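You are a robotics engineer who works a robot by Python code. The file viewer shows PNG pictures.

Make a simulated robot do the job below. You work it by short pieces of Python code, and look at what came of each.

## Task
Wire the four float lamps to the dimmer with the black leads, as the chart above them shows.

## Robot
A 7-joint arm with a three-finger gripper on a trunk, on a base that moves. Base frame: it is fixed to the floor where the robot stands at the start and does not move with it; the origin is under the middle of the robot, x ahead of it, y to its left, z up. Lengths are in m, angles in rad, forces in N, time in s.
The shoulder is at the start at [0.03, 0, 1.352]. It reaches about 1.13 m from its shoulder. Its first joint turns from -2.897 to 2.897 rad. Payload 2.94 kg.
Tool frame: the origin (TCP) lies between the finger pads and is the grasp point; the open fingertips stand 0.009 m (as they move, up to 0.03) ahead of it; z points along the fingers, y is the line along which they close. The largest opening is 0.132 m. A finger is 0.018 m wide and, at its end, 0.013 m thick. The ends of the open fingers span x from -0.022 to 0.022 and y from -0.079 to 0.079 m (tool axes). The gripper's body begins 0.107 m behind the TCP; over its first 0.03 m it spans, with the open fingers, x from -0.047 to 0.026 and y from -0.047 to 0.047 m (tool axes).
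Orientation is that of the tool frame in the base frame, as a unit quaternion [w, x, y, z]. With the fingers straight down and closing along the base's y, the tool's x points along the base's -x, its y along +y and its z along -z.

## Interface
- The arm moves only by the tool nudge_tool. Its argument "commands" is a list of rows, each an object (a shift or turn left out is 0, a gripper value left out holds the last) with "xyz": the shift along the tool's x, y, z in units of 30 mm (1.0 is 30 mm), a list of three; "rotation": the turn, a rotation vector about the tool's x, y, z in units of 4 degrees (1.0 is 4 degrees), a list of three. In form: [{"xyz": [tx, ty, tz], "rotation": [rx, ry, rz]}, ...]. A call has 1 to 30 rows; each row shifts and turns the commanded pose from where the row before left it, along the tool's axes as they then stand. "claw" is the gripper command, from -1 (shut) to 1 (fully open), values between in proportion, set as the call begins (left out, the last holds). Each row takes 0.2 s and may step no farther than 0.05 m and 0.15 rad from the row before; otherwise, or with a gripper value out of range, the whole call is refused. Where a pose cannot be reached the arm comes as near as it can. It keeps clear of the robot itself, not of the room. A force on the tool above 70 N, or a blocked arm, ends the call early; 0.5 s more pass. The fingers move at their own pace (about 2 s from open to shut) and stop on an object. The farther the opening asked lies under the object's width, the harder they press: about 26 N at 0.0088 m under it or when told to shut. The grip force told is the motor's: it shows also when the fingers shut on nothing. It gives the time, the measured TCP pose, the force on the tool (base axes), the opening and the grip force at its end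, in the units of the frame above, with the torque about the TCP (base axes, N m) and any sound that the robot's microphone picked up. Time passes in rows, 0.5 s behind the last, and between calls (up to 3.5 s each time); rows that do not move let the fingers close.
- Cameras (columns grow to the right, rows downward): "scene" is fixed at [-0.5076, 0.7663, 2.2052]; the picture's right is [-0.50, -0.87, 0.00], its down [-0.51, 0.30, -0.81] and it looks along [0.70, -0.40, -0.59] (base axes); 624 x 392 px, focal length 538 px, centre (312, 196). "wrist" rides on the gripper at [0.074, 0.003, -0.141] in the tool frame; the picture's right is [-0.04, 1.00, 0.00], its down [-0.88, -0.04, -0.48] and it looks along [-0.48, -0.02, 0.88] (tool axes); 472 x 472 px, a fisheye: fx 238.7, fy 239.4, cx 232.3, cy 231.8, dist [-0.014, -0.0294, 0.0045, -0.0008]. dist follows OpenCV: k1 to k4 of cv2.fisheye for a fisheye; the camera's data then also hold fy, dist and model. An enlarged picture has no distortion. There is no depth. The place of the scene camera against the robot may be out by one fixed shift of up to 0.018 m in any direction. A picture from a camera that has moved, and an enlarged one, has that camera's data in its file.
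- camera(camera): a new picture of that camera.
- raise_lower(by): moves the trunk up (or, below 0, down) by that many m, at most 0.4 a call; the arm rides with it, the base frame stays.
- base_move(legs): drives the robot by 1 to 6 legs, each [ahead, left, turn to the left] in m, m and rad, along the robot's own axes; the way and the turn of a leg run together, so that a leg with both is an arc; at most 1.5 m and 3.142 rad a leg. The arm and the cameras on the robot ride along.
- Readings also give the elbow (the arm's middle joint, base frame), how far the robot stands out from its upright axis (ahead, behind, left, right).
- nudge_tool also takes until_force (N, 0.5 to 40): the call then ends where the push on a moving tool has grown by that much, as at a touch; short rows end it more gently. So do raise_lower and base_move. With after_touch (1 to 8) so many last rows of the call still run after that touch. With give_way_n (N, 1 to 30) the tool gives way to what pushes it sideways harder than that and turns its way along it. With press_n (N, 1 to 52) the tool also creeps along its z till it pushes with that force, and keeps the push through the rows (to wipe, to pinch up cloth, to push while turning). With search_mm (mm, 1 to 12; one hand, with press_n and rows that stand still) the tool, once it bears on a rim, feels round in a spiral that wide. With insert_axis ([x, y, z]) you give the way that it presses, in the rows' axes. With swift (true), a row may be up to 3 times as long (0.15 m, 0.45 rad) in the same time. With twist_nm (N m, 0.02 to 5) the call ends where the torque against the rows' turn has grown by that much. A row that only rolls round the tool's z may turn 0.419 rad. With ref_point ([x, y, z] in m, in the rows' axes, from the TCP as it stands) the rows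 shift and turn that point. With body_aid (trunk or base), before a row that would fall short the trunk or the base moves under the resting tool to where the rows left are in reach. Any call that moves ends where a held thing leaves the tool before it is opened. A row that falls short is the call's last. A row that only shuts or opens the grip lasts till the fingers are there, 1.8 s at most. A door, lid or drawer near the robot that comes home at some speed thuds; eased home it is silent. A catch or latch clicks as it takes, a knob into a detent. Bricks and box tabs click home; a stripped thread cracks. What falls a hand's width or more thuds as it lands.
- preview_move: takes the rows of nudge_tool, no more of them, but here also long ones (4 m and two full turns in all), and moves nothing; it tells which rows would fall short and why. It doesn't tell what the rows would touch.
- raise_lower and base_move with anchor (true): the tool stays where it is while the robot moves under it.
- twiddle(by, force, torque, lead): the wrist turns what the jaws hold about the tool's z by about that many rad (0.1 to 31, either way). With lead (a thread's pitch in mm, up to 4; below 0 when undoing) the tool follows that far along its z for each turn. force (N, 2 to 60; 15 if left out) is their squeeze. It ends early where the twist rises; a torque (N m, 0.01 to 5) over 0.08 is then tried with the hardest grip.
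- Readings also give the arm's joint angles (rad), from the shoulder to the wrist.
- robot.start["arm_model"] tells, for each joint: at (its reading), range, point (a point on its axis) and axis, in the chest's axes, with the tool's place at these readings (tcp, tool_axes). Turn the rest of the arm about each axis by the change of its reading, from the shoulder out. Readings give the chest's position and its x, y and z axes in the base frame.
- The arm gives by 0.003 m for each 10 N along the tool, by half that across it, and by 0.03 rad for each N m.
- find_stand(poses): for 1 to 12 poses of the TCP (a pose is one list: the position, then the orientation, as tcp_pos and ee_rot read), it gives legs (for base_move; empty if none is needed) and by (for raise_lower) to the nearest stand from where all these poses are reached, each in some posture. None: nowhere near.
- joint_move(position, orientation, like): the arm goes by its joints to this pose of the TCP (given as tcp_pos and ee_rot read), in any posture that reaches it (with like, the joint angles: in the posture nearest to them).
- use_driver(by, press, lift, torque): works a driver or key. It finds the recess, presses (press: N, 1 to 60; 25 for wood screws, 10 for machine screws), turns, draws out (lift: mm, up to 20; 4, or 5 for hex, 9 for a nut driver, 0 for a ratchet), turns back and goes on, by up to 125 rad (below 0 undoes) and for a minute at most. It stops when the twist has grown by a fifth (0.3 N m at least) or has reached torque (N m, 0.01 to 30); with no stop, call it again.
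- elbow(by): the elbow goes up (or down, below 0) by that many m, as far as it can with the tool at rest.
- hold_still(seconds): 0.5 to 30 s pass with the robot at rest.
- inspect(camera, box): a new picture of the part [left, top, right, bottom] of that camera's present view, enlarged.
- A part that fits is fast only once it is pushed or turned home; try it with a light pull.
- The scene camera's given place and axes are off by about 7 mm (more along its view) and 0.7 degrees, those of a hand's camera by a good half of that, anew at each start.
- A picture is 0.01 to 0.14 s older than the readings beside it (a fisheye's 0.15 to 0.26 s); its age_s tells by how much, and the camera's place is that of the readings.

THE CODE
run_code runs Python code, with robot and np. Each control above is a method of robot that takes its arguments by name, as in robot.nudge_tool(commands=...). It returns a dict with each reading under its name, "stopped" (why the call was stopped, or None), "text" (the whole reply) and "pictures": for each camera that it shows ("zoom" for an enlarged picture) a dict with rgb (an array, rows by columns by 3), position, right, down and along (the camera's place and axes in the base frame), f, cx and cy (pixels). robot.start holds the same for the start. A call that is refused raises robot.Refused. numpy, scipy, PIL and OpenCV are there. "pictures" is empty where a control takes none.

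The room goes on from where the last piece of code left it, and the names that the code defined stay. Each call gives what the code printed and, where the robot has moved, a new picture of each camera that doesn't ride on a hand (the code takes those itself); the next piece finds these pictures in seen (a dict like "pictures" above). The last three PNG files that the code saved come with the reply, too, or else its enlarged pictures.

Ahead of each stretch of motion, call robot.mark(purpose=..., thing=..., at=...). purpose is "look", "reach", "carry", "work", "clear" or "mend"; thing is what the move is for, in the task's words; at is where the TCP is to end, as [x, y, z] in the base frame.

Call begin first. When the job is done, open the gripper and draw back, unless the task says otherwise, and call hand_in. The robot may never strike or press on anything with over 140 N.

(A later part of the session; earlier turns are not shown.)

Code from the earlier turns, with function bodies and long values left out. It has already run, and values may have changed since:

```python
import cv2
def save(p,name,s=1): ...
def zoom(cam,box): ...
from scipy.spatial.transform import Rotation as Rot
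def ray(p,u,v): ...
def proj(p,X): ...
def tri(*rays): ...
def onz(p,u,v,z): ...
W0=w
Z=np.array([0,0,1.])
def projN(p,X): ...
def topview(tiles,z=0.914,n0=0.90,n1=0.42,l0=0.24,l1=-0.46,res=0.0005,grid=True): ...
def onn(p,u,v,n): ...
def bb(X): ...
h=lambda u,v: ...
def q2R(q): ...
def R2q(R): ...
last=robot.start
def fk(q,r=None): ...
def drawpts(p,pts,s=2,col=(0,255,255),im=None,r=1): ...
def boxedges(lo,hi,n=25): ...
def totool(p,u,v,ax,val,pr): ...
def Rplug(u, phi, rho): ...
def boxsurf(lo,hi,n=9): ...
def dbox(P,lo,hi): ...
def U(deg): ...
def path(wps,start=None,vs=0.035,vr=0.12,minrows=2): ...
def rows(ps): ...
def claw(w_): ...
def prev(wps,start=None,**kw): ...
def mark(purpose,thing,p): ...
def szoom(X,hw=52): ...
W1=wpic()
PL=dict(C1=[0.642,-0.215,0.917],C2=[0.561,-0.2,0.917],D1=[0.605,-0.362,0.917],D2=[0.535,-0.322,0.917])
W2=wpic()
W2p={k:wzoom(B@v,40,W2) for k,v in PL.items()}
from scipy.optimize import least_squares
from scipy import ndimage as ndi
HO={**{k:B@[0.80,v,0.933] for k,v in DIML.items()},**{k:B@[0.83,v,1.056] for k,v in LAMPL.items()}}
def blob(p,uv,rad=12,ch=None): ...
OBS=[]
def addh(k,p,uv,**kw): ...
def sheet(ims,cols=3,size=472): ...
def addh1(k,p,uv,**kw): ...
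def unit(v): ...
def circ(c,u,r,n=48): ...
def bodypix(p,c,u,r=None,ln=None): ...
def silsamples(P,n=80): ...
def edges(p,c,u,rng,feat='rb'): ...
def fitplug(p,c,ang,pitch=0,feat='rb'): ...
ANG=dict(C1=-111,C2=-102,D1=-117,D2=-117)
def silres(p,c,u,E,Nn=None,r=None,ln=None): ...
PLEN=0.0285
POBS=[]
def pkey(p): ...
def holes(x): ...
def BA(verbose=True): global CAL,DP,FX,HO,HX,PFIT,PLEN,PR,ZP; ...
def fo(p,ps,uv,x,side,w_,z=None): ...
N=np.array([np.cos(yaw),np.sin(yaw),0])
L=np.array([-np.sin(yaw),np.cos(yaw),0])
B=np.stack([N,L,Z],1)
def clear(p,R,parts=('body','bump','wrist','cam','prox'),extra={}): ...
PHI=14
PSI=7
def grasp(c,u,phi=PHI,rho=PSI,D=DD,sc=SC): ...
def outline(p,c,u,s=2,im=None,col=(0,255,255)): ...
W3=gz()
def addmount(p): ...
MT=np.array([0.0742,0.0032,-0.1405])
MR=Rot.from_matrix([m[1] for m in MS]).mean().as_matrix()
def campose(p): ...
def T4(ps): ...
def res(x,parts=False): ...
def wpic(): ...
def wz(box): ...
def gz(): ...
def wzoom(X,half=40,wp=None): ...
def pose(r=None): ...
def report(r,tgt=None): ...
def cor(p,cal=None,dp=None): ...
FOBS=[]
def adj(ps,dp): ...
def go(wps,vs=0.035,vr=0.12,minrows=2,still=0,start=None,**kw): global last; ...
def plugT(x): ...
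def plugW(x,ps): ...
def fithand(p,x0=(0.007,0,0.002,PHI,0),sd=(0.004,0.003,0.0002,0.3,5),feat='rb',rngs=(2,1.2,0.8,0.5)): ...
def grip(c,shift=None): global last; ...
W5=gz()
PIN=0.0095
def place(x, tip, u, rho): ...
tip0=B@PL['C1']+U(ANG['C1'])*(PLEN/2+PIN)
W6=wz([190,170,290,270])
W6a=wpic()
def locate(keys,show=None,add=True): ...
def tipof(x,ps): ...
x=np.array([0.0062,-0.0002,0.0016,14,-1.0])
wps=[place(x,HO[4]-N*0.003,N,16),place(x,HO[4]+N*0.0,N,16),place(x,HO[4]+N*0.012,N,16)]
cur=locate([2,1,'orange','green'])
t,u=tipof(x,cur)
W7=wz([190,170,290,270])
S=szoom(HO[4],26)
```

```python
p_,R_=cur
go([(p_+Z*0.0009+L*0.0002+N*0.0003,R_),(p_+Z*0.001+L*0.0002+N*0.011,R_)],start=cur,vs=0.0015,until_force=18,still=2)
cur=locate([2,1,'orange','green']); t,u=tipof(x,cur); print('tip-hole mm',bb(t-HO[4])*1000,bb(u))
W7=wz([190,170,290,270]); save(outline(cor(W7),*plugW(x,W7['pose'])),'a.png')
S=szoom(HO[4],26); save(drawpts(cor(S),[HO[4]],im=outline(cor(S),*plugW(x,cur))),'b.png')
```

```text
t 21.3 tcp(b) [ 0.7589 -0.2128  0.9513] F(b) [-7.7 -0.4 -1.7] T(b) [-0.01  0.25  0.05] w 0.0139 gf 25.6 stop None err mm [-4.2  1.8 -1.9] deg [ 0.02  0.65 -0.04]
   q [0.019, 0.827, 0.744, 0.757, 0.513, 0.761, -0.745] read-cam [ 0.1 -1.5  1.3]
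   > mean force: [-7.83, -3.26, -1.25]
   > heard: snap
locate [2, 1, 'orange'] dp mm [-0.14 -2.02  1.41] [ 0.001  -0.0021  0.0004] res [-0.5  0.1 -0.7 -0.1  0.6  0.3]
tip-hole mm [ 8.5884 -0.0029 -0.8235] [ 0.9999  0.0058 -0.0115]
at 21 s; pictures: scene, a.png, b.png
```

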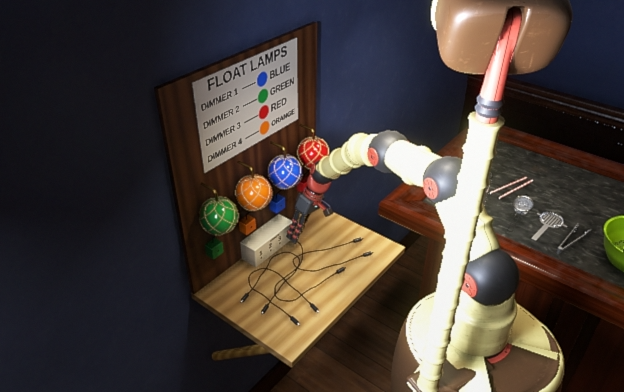

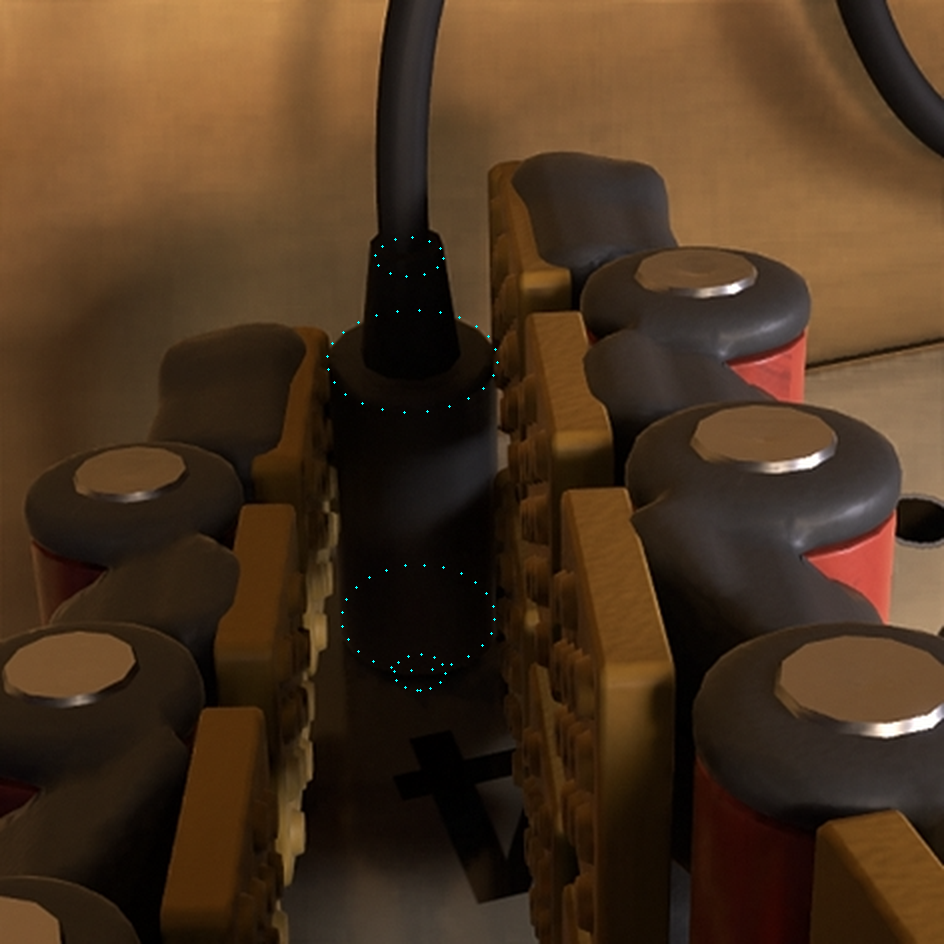

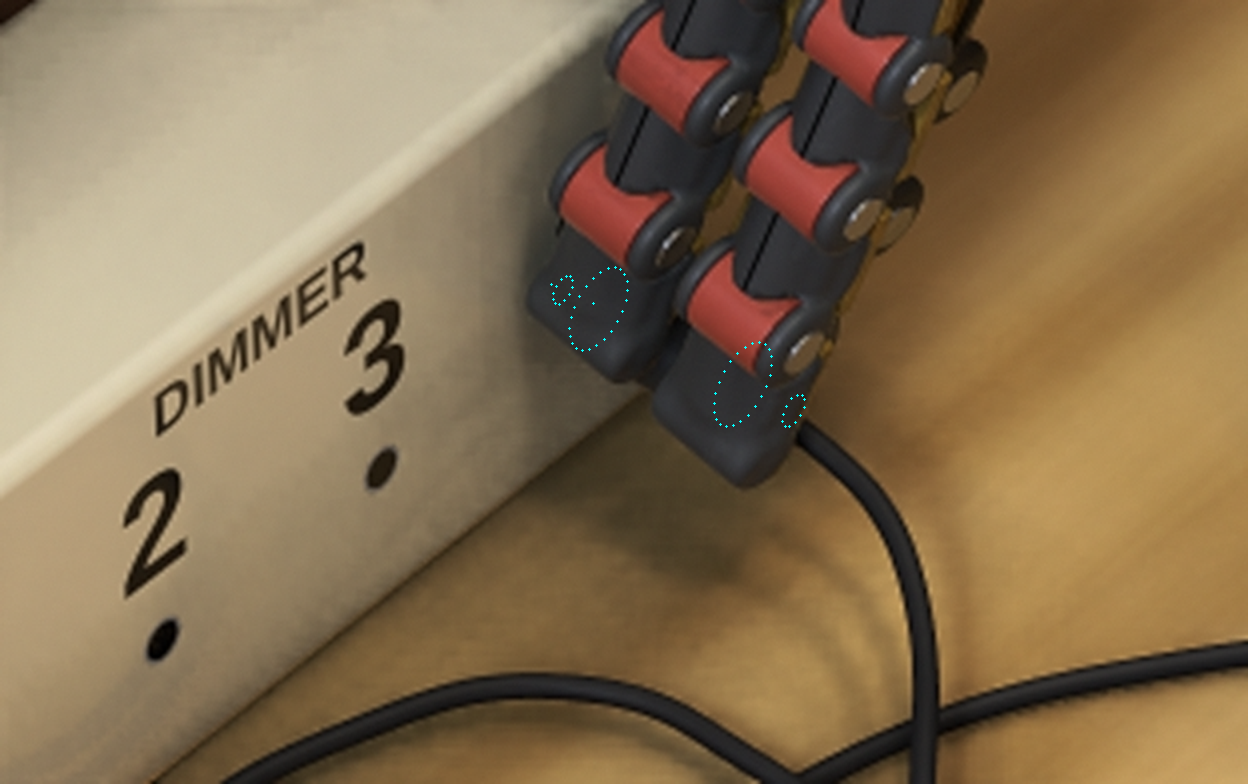

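```python
p_,R_=cur
mark('work','light pull on the plug in dimmer 4',p_-N*0.001)
go([(p_-N*0.0054,R_)],start=cur,vs=0.002,until_force=11.5,still=2)
cur=locate([2,1,'orange','green'],add=False); t,u=tipof(x,cur); print('tip-hole mm',bb(t-HO[4])*1000,bb(u))
```

```text
t 22.9 tcp(b) [ 0.7589 -0.2139  0.9523] F(b) [ 5.1 -0.3 -2.5] T(b) [-0.02 -0.02 -0.06] w 0.0139 gf 26.1 stop None err mm [ 5.6  0.9 -0.3] deg [-0.3  -0.75 -0.23]
   q [0.021, 0.801, 0.763, 0.775, 0.531, 0.737, -0.766] read-cam [-1.2  0.1  1.1]
   > mean force: [3.29, 1.48, -2.48]
locate [2, 1, 'orange'] dp mm [-0.57 -0.98  0.77] [ 0.0005 -0.0009  0.0005] res [-0.   0.  -0.6 -0.4  0.3  0.3]
tip-hole mm [ 8.5776 -0.3317  0.0872] [1.     0.0023 0.0026]
at 23 s; pictures: scene, 115_zoom.png, 116_zoom.png, 117_zoom.png
```

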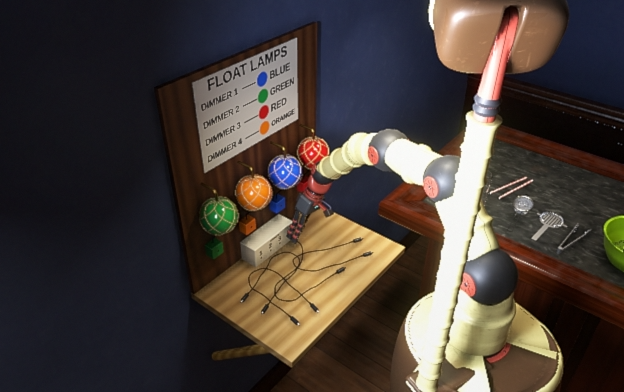

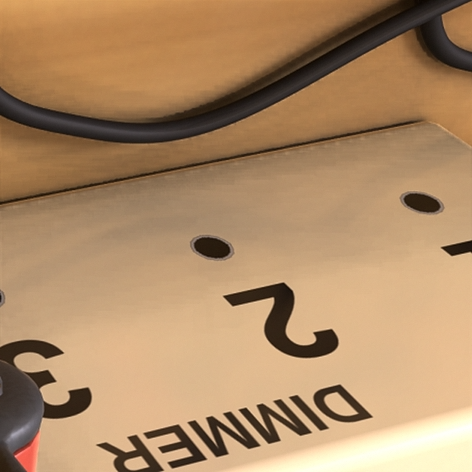

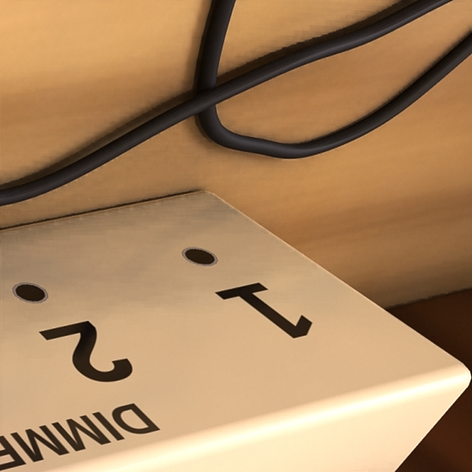

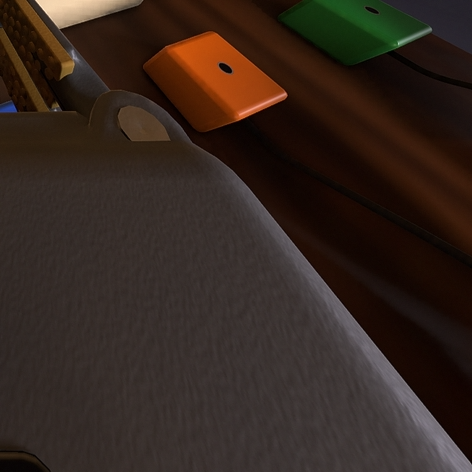

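```python
# the TCP reading is the better position: shift stored pictures toward it
RC=[(W0['pose'][0],pose(robot.start)[0]-W0['pose'][0]),(W1['pose'][0],B@[-.4,-.22,.88]/1e3),(W2['pose'][0],B@[-.92,1.87,1.19]/1e3),(W3['pose'][0],B@[.22,-.55,-.29]/1e3),
    (B@[0.7414,-0.2148,0.9507],B@[-2,-.2,.9]/1e3),(B@[0.7533,-0.2135,0.9506],B@[-1.6,-.3,1.6]/1e3),(B@[0.7589,-0.2128,0.9513],B@[.1,-1.5,1.3]/1e3)]
ps_={id(o[1]):o[1] for o in OBS+POBS if 'pose' in o[1]}; ps_.update({id(o[0]):o[0] for o in FOBS if 'pose' in o[0]})
for p in ps_.values():
    d=min(RC,key=lambda r:np.linalg.norm(r[0]-p['pose'][0]))[1]*0.8
    p['position']=p['position']+d; p['pose']=(p['pose'][0]+d,p['pose'][1])
FOBS=[(p,p['pose'] if 'pose' in p else W2p['C1']['pose'],fn,uv) for p,ps,fn,uv in FOBS]
def fixp(p):
    t,R=campose(p); t2,R2=pose(last); t=t+0.8*(t2-t); R=Rot.from_matrix([R,R2]).mean().as_matrix()
    p['pose']=(t,R); p['position']=t+R@MT; p['right'],p['down'],p['along']=(R@MR).T; return p
def wpic(): return fixp(robot.camera(camera='wrist')['pictures']['wrist'])
def wz(box): return fixp(zoom('wrist',box))
BA(False); print(np.round(np.array(list(DP.values()))*1000,1))
def sfit(c,ang,name=None):
    S=szoom(B@[c[0],c[1],ZP],35); c,a,E,_=fitplug(cor(S),B@[c[0],c[1],ZP],ang); c,a,E,_=fitplug(cor(S),c,a); print('scene fit',bb(c),round(a,1),len(E))
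    if name: save(outline(cor(S),c,U(a)),name)
    return c,a
c,a=sfit(PL['D2'],ANG['D2'],'b.png'); print(PL['D2'],ANG['D2'])
G=grasp(c,U(a)); p_,R_=pose()
wps=[(p_-R_[:,2]*0.02-N*0.012,R_),(B@[0.66,-0.26,1.0],Rplug(U(-35),14,12)),(G[0]+Z*0.04,G[1]),(G[0]+Z*0.009,G[1])]
prev(wps,vs=0.025)
```

```text
cost 42.87684407027514 
cal [-0.0008 -0.0014  0.0072 -0.001   0.0003 -0.0025  0.0079  0.0045 -0.0075
 -0.006   0.0065 -0.0058] 
 sd [0.0003 0.0002 0.0003 0.0012 0.0011 0.0011 0.0032 0.0039 0.0032 0.0016
 0.0023 0.0013] 
holes [-0.0007  0.7869 -0.1339  0.9265  0.0481  0.821  -0.1338  1.047   0.1506] 
 sd [0.0015 0.0003 0.0003 0.0004 0.0001 0.0004 0.0004 0.0004 0.0003] 
plug [0.9054 0.0068 0.0281 0.0298 0.0003] [0.0004 0.     0.0002 0.0004 0.0001]
[[-0.3 -0.6  0.1 -0.6  0.1 -1. ]
 [ 0.3  1.  -1.2  0.7  1.1  0.4]
 [-0.  -0.4 -0.8 -1.   1.8 -0.3]
 [ 0.3  0.6  0.8 -0.9 -0.8  1.6]
 [-0.1 -0.2  1.2  0.6  0.6  0. ]
 [ 0.2 -0.2  0.1  0.7  0.1 -0.4]
 [-0.   0.   0.2  0.  -0.6  0.2]]
scene fit [ 0.5255 -0.3257  0.9054] -119.0 71
[np.float64(0.5258044257104941), np.float64(-0.3255955262230039), np.float64(0.9054121063426572)] -118.84516039828166
23 rows; clearance (0.015, 'bump/sblue')
every row is in reach
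at 23 s; pictures: scene, b.png
```

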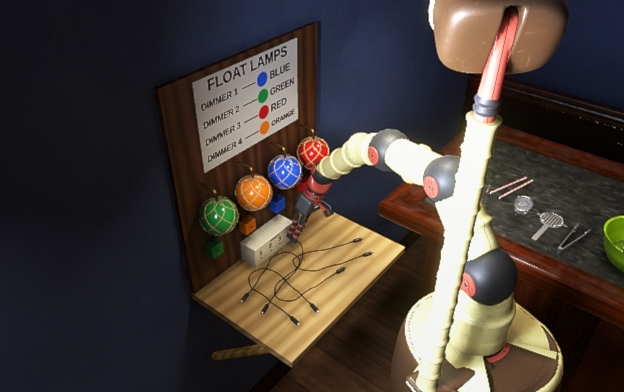

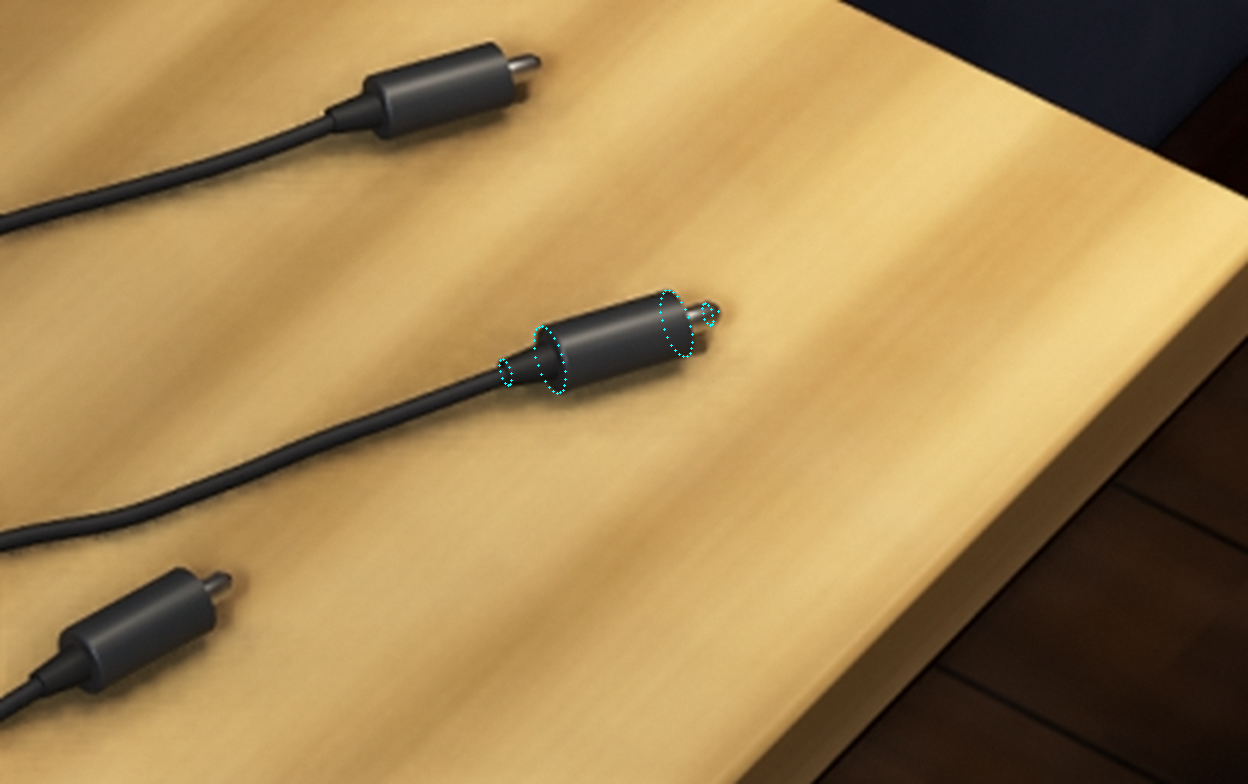

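```python
mark('clear','black lead plug in dimmer 4',wps[0][0])
grip(claw(0.028))
mark('reach','black lead plug for dimmer 3',G[0])
go(wps,vs=0.025)
def wfit(c,a,name='a.png'):
    p=gz(); c2,a2,E,_=fitplug(cor(p),c,a); print('wrist fit',bb(c2),round(a2,1),'diff mm',np.round(bb(c2-c)*1000,1),len(E)); save(outline(cor(p),c2,U(a2)),name); return c2,a2
c2,a2=wfit(c,a)
S=szoom(HO[4],26); save(outline(cor(S),HO[4]-N*PLEN/2,N),'b.png')
```

```text
t 25.3 tcp(b) [ 0.7589 -0.2135  0.9537] F(b) [ 1.   1.1 -0.1] T(b) [-0.01  0.01  0.02] w 0.0278 gf 0.2 stop None
   q [0.019, 0.808, 0.757, 0.771, 0.527, 0.742, -0.759] read-cam [ 0.3 -0.  -0.1]
   > mean force: [0.64, 0.21, -0.04]
t 30.4 tcp(b) [ 0.526  -0.3096  0.9414] F(b) [ 0.6 -0.7  0.4] T(b) [-0.01  0.   -0.01] w 0.0278 gf 0.0 stop None err mm [-3.6  1.9  0.1] deg [ 0.24 -0.14  0.03]
   q [0.054, 0.365, 1.094, 1.173, -0.576, 0.469, 2.176] read-cam [ 0.1 -0.2 -0.1]
wrist fit [ 0.5259 -0.3253  0.9054] -118.5 diff mm [0.4 0.4 0. ] 47
at 30 s; pictures: scene, a.png, b.png
```

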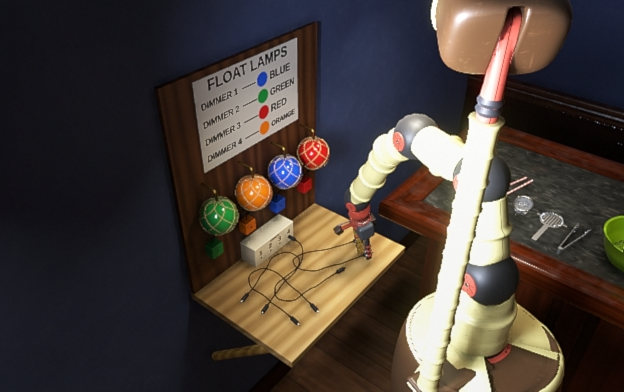

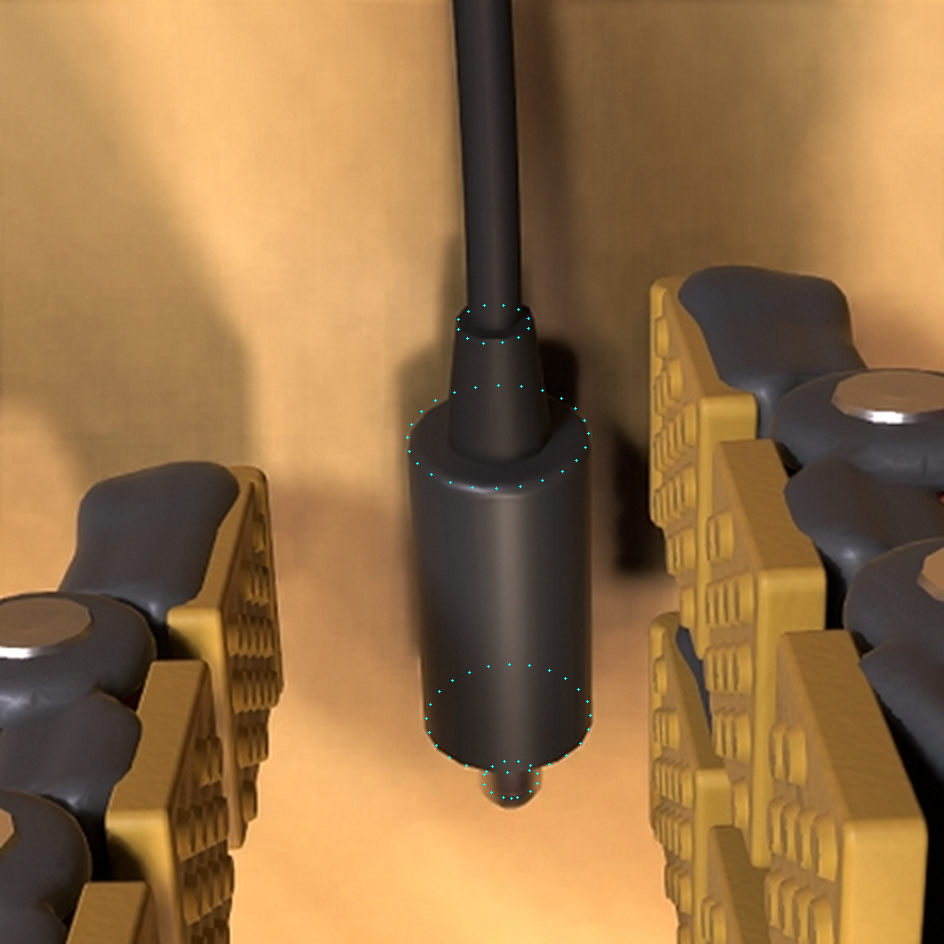

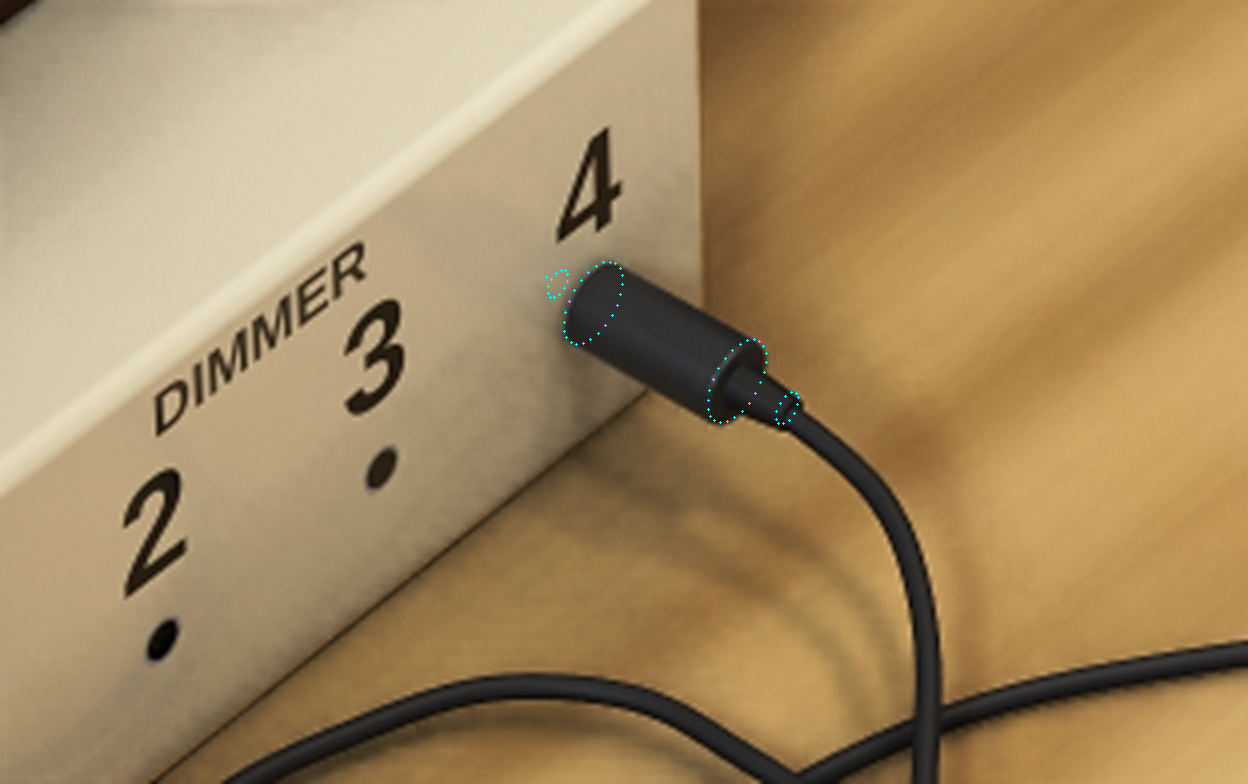

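```python
def pick(c2,a2,phi=PHI,rho=PSI):
    global x
    G=grasp(c2,U(a2),phi=phi,rho=rho,sc=0.0068)
    go([(G[0]+Z*0.003,G[1]),(G[0]-Z*0.0012,G[1])],vs=0.002,until_force=3,still=2)
    p=gz(); x=fithand(p,x0=(0.007,0,0.002,phi,0)); save(outline(cor(p),*plugW(x,p['pose'])),'b.png')
    if abs(x[0]-0.0068)>0.003 or abs(x[1])>0.004: print('OFF'); return
    grip(-1,U(a2)*(x[0]-0.0068) if abs(x[0]-0.0068)>0.0006 else None)
    p=gz(); x=fithand(p,x0=(0.0065,0,0.0016,phi,0)); save(outline(cor(p),*plugW(x,p['pose'])),'a.png')
pick(c2,a2)
```

```text
t 32.4 tcp(b) [ 0.5298 -0.3132  0.9327] F(b) [ 0.2 -0.4 -1.4] T(b) [-0.03  0.    0.01] w 0.0278 gf 0.1 stop stopped in row 8: the force on the tool changed by as much as was asked; the commanded pose now lies on the row's line, as far along as the tool got err mm [ 0.2 -1.8  1.7] deg [-0.11  0.44  0.07]
   q [0.052, 0.396, 1.091, 1.147, -0.586, 0.476, 2.176] read-cam [-0.2 -0.4  0.1]
   > stopped in row 8: the force on the tool changed by as much as was asked; the commanded pose now lies on the row's line, as far along as the tool got
in hand s,y,D mm [ 4.88 -0.55  2.03] pitch,yaw [14.1 -0.5] inl 51 58
t 33.2 tcp(b) [ 0.5298 -0.3097  0.9336] F(b) [ 0.  -0.5  0.9] T(b) [-0.01  0.    0.01] w 0.0141 gf 16.6 stop None
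   q [0.051, 0.396, 1.091, 1.147, -0.585, 0.478, 2.178] read-cam [-0.1  0.2  0. ]
   > mean force: [-0.24, 0.0, 0.33]
in hand s,y,D mm [ 7.2  -0.66  1.62] pitch,yaw [14.  0.] inl 45 48
at 33 s; pictures: scene, b.png, a.png
```

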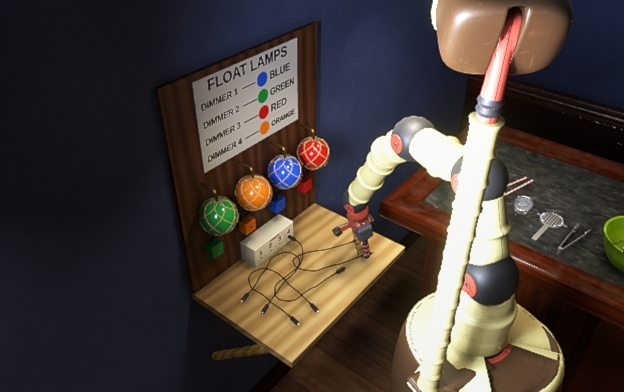

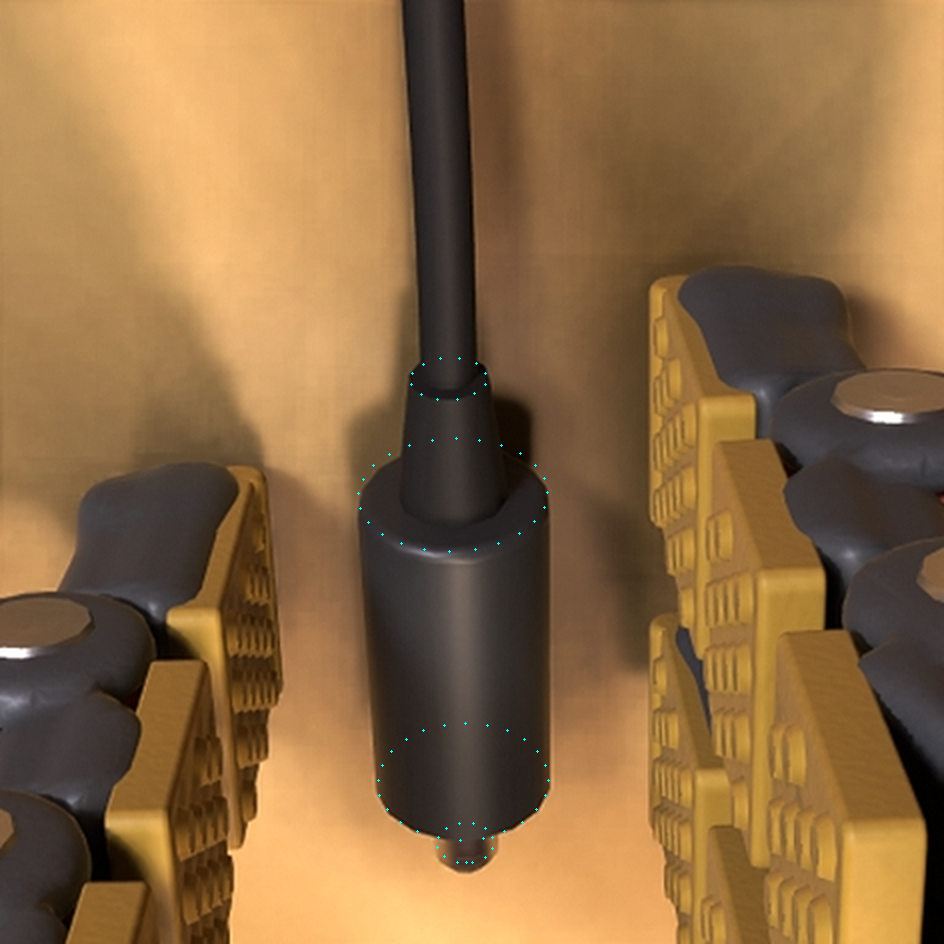

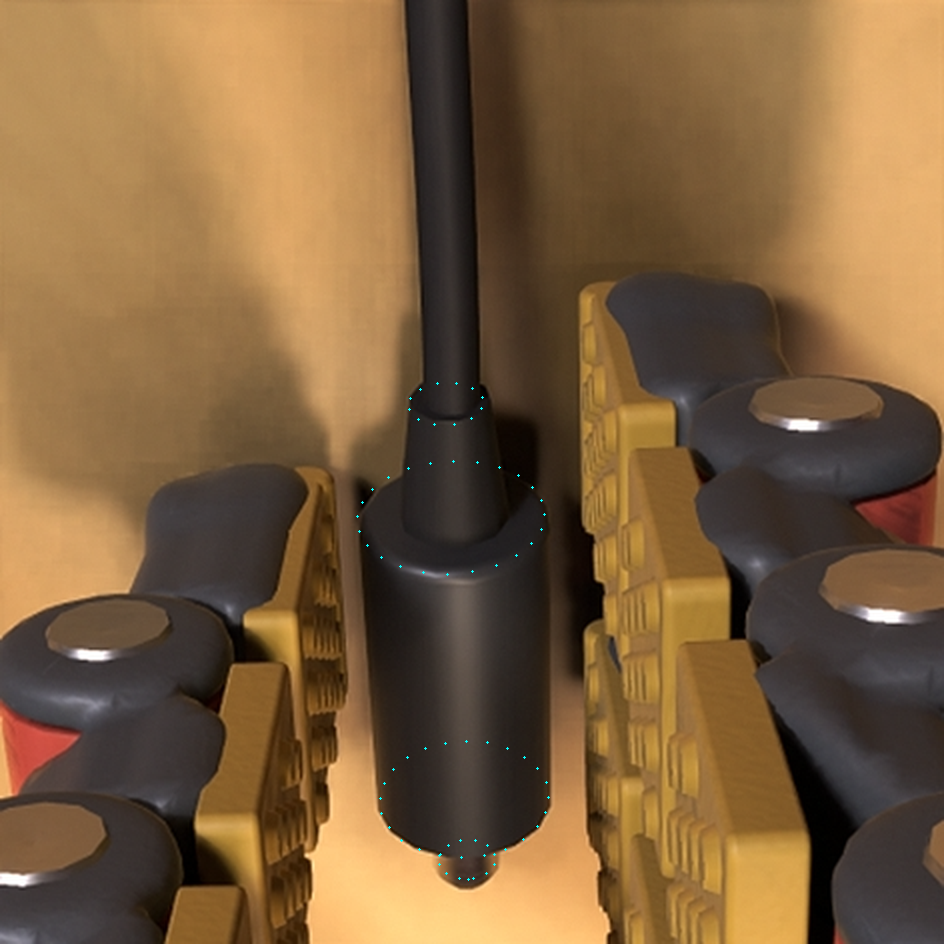

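```python
def look(k,rho=None,x0=None):
    global x,Wn
    Wn=wz([190,170,290,270]); x=fithand(Wn,x if x0 is None else x0,feat='v',rngs=(1.2,0.8,0.5))
    q=cor(Wn); q['rgb']=(255*(q['rgb']/255.)**0.7).astype(np.uint8)
    save(drawpts(q,[HO[k]],im=outline(q,*plugW(x,Wn['pose']))),'a.png')
    S=szoom(HO[k],30); save(drawpts(cor(S),[HO[k]],im=outline(cor(S),*plugW(x,Wn['pose']))),'b.png')
    save(wpic(),'c.png',2)
last=robot.camera(camera='wrist'); report(last)
x=np.array([0.007,0,0.0014,14,-0.5]); tip0,u0=tipof(x,pose())
wps=[place(x,tip0+Z*0.018+N*0.004,U(-114),7),place(x,B@[0.63,-0.30,0.955],U(-45),4),place(x,B@[0.72,-0.19,0.95],U(-5),-3),place(x,HO[3]-N*0.03+Z*0.004,N,-5),place(x,HO[3]-N*0.008,N,-5)]
prev(wps,vs=0.02)
mark('carry','black lead plug to dimmer 3',wps[-1][0])
go(wps,vs=0.02)
look(3)
```

```text
Traceback (most recent call last):
  File "code17", line 15, in report
    wp=wpic(); p,R=wp['pose']; t_,R_=pose(r); MS.append((R_.T@(wp['position']-t_),None))
  File "code25", line 13, in wpic
    def wpic(): return fixp(robot.camera(camera='wrist')['pictures']['wrist'])
                       ~~~~^^^^^^^^^^^^^^^^^^^^^^^^^^^^^^^^^^^^^^^^^^^^^^^^^^^
  File "code25", line 11, in fixp
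    t,R=campose(p); t2,R2=pose(last); t=t+0.8*(t2-t); R=Rot.from_matrix([R,R2]).mean().as_matrix()
                          ~~~~^^^^^^
  File "code17", line 13, in pose
    return np.array(r['tcp_pos'],float),q2R(r['ee_rot'])
                    ~^^^^^^^^^^^
KeyError: 'tcp_pos'
at 33 s; pictures: none, as the robot has not moved
```

```python
print(last.keys()); print(last['text'])
import ast
def reread():
    global last
    r=robot.camera(camera='wrist'); d={'stopped':None,'text':r['text'].replace('taken\n','')}
    for ln in r['text'].split('\n'):
        if ':' in ln:
            k,v=ln.split(':',1)
            try: d[k]=ast.literal_eval(v.strip())
            except Exception: pass
    last=d
reread(); report(last); save(gz(),'a.png',2)
```

```text
dict_keys(['stopped', 'text', 'taken', 'pictures'])
taken
Traceback (most recent call last):
  File "code17", line 15, in report
    wp=wpic(); p,R=wp['pose']; t_,R_=pose(r); MS.append((R_.T@(wp['position']-t_),None))
  File "code25", line 13, in wpic
    def wpic(): return fixp(robot.camera(camera='wrist')['pictures']['wrist'])
                       ~~~~^^^^^^^^^^^^^^^^^^^^^^^^^^^^^^^^^^^^^^^^^^^^^^^^^^^
  File "code25", line 11, in fixp
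    t,R=campose(p); t2,R2=pose(last); t=t+0.8*(t2-t); R=Rot.from_matrix([R,R2]).mean().as_matrix()
                          ~~~~^^^^^^
  File "code17", line 13, in pose
    return np.array(r['tcp_pos'],float),q2R(r['ee_rot'])
                    ~^^^^^^^^^^^
KeyError: 'tcp_pos'
at 33 s; pictures: none, as the robot has not moved
```

```python
p=robot.camera(camera='wrist')['pictures']['wrist']; t_,R_=campose(p); print(bb(t_))
last=dict(tcp_pos=B@[0.5297,-0.3095,0.9336],ee_rot=R2q(R_))
p=gz(); x=fithand(p,x0=(0.0065,0,0.0016,14,0)); save(outline(cor(p),*plugW(x,p['pose'])),'a.png')
```

```text
[ 0.5303 -0.3104  0.9334]
in hand s,y,D mm [ 7.14 -0.65  1.64] pitch,yaw [14.  -0.1] inl 41 48
at 33 s; pictures: a.png
```

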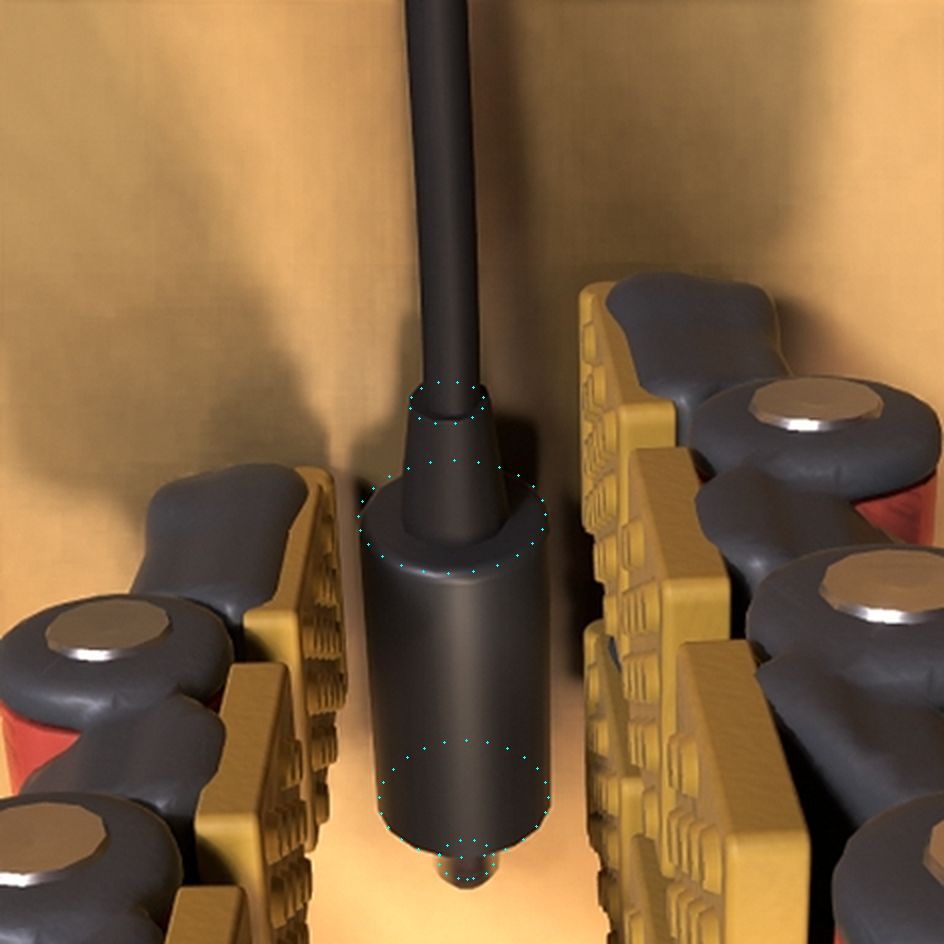

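```python
def grip(c,shift=None):
    global last
    rw=[dict(xyz=[0,0,0])]
    if shift is not None: rw=[dict(xyz=[float(v) for v in pose()[1].T@shift/0.03])]+rw*6
    last=robot.nudge_tool(commands=rw,claw=c); report(last)
x=np.array([0.007,0,0.0014,14,-0.5]); tip0,u0=tipof(x,pose())
wps=[place(x,tip0+Z*0.018+N*0.004,U(-114),7),place(x,B@[0.63,-0.30,0.955],U(-45),4),place(x,B@[0.72,-0.19,0.95],U(-5),-3),place(x,HO[3]-N*0.03+Z*0.004,N,-5),place(x,HO[3]-N*0.008,N,-5)]
prev(wps,vs=0.02)
mark('carry','black lead plug to dimmer 3',wps[-1][0])
go(wps,vs=0.02)
look(3)
```

```text
24 rows; clearance (0.03, 'bump/sblue')
every row is in reach
t 38.5 tcp(b) [ 0.7439 -0.1583  0.9566] F(b) [0.7 0.1 0.1] T(b) [-0.03 -0.01 -0.01] w 0.0141 gf 26.2 stop None err mm [ 2.8 -2.6  2.5] deg [ 0.15 -0.49 -0.31]
   q [-0.18, 0.747, 0.571, 1.203, -0.091, 0.354, -0.122] read-cam [-0.1 -0.1  0.1]
in hand s,y,D mm [ 7.35 -0.33  1.35] pitch,yaw [14.1 -2. ] inl 51 62
at 38 s; pictures: scene, a.png, b.png, c.png
```

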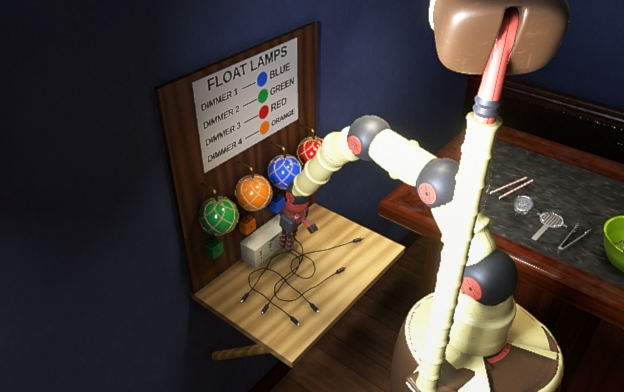

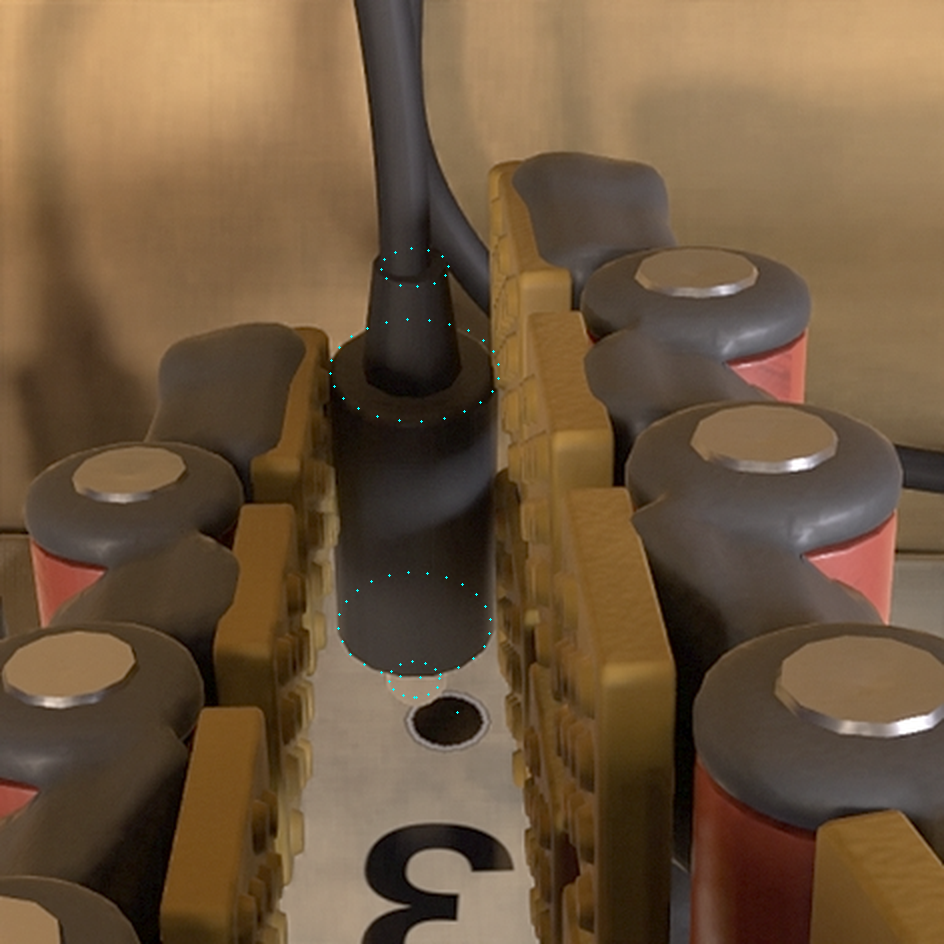

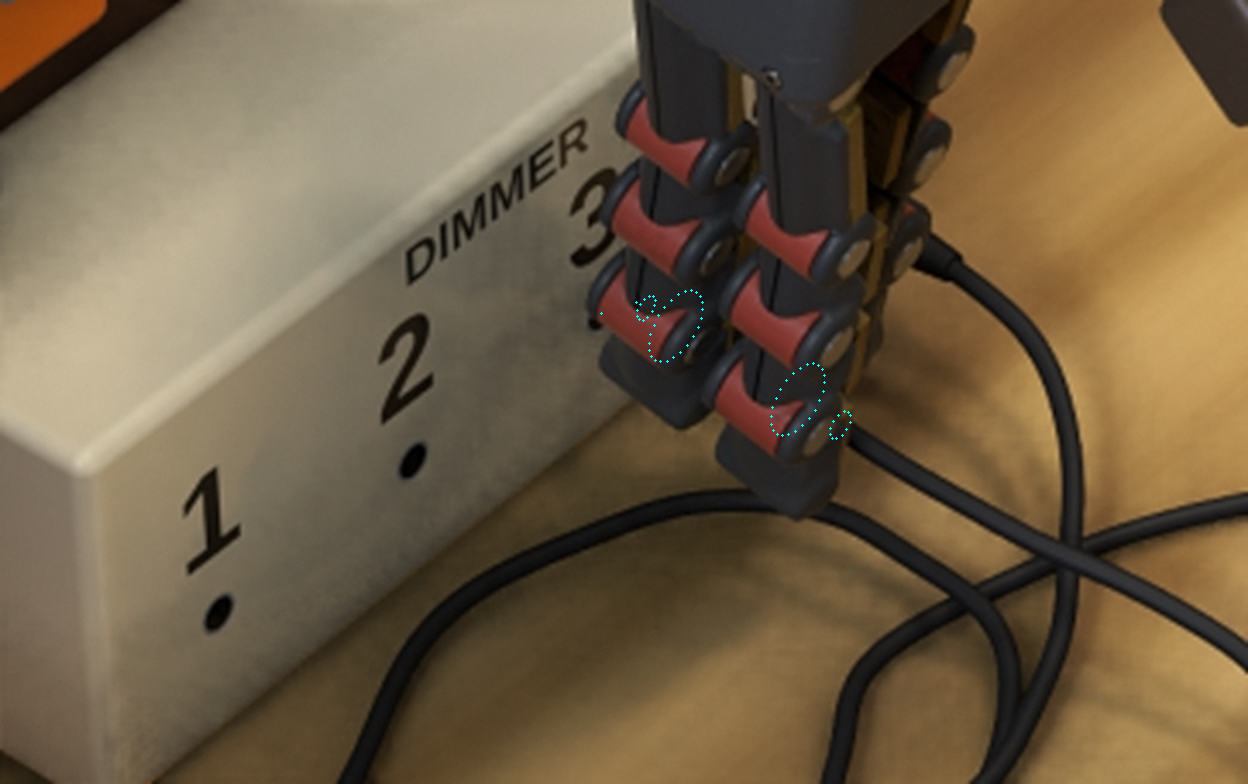

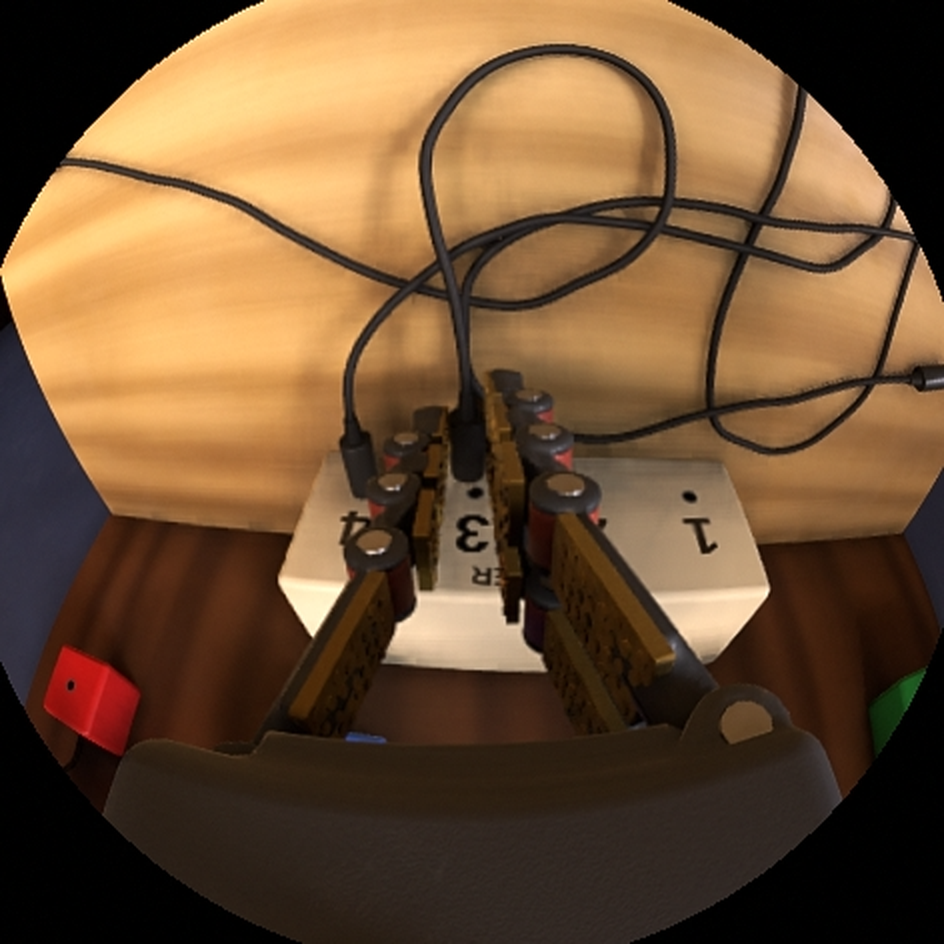

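```python
def where(k,keys,show=None):
    global cur
    cur=locate(keys,show,add=False); t,u=tipof(x,cur); e=bb(t-HO[k]); print('tip-hole mm',np.round(e*1000,2),bb(u)); return e
def mouth(k,keys,rho,name):
    where(k,keys,'c.png')
    mark('work',name,place(x,HO[k]+N*PIN,N,rho)[0])
    go([place(x,HO[k]-N*0.0015,N,rho)],start=cur,vs=0.003,until_force=6,still=2)
    e=where(k,[q for q in keys if q!=k]); snap(k); return e
def snap(k):
    Wn=wz([190,170,290,270]); Wn['position']=cur[0]+cur[1]@MT; Wn['right'],Wn['down'],Wn['along']=(cur[1]@MR).T; Wn['pose']=cur
    q=cor(Wn); q['rgb']=(255*(q['rgb']/255.)**0.7).astype(np.uint8)
    t,u=tipof(x,cur); land=t+N*((HO[k]-t)@N)
    save(drawpts(q,circ(land,N,0.0036,24),col=(255,0,0),im=outline(q,*plugW(x,cur))),'a.png')
x=np.array([0.0074,-0.0003,0.0014,14,-1.5])
e=mouth(3,[3,1,'red'],-5,'black lead plug into dimmer 3')
```

```text
locate [3, 1, 'red'] dp mm [-0.87  0.84 -0.2 ] [-0.0002  0.0001 -0.0001] res [ 0.1 -0.7  0.1  0.3 -0.   0.1]
tip-hole mm [-5.45 -2.63  2.66] [ 0.9997 -0.0229  0.0098]
t 39.9 tcp(b) [ 0.7464 -0.155   0.9531] F(b) [-0.3  1.1  0.1] T(b) [ 0.01 -0.01  0.01] w 0.0141 gf 25.9 stop None err mm [-0.8  0.6 -0.9] deg [-0.17  0.03 -0.15]
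   q [-0.187, 0.763, 0.562, 1.189, -0.099, 0.368, -0.133] read-cam [-0.1  0.2  0.2]
   > mean force: [0.64, 0.17, -0.03]
locate [1, 'red'] dp mm [ 0.57 -0.79  0.28] [-0.0017 -0.0007  0.0004] res [-0.3 -0.1  0.   0.2]
tip-hole mm [-1.75 -0.4  -0.67] [ 1.     -0.0022 -0.0005]
at 40 s; pictures: scene, c.png, a.png
```

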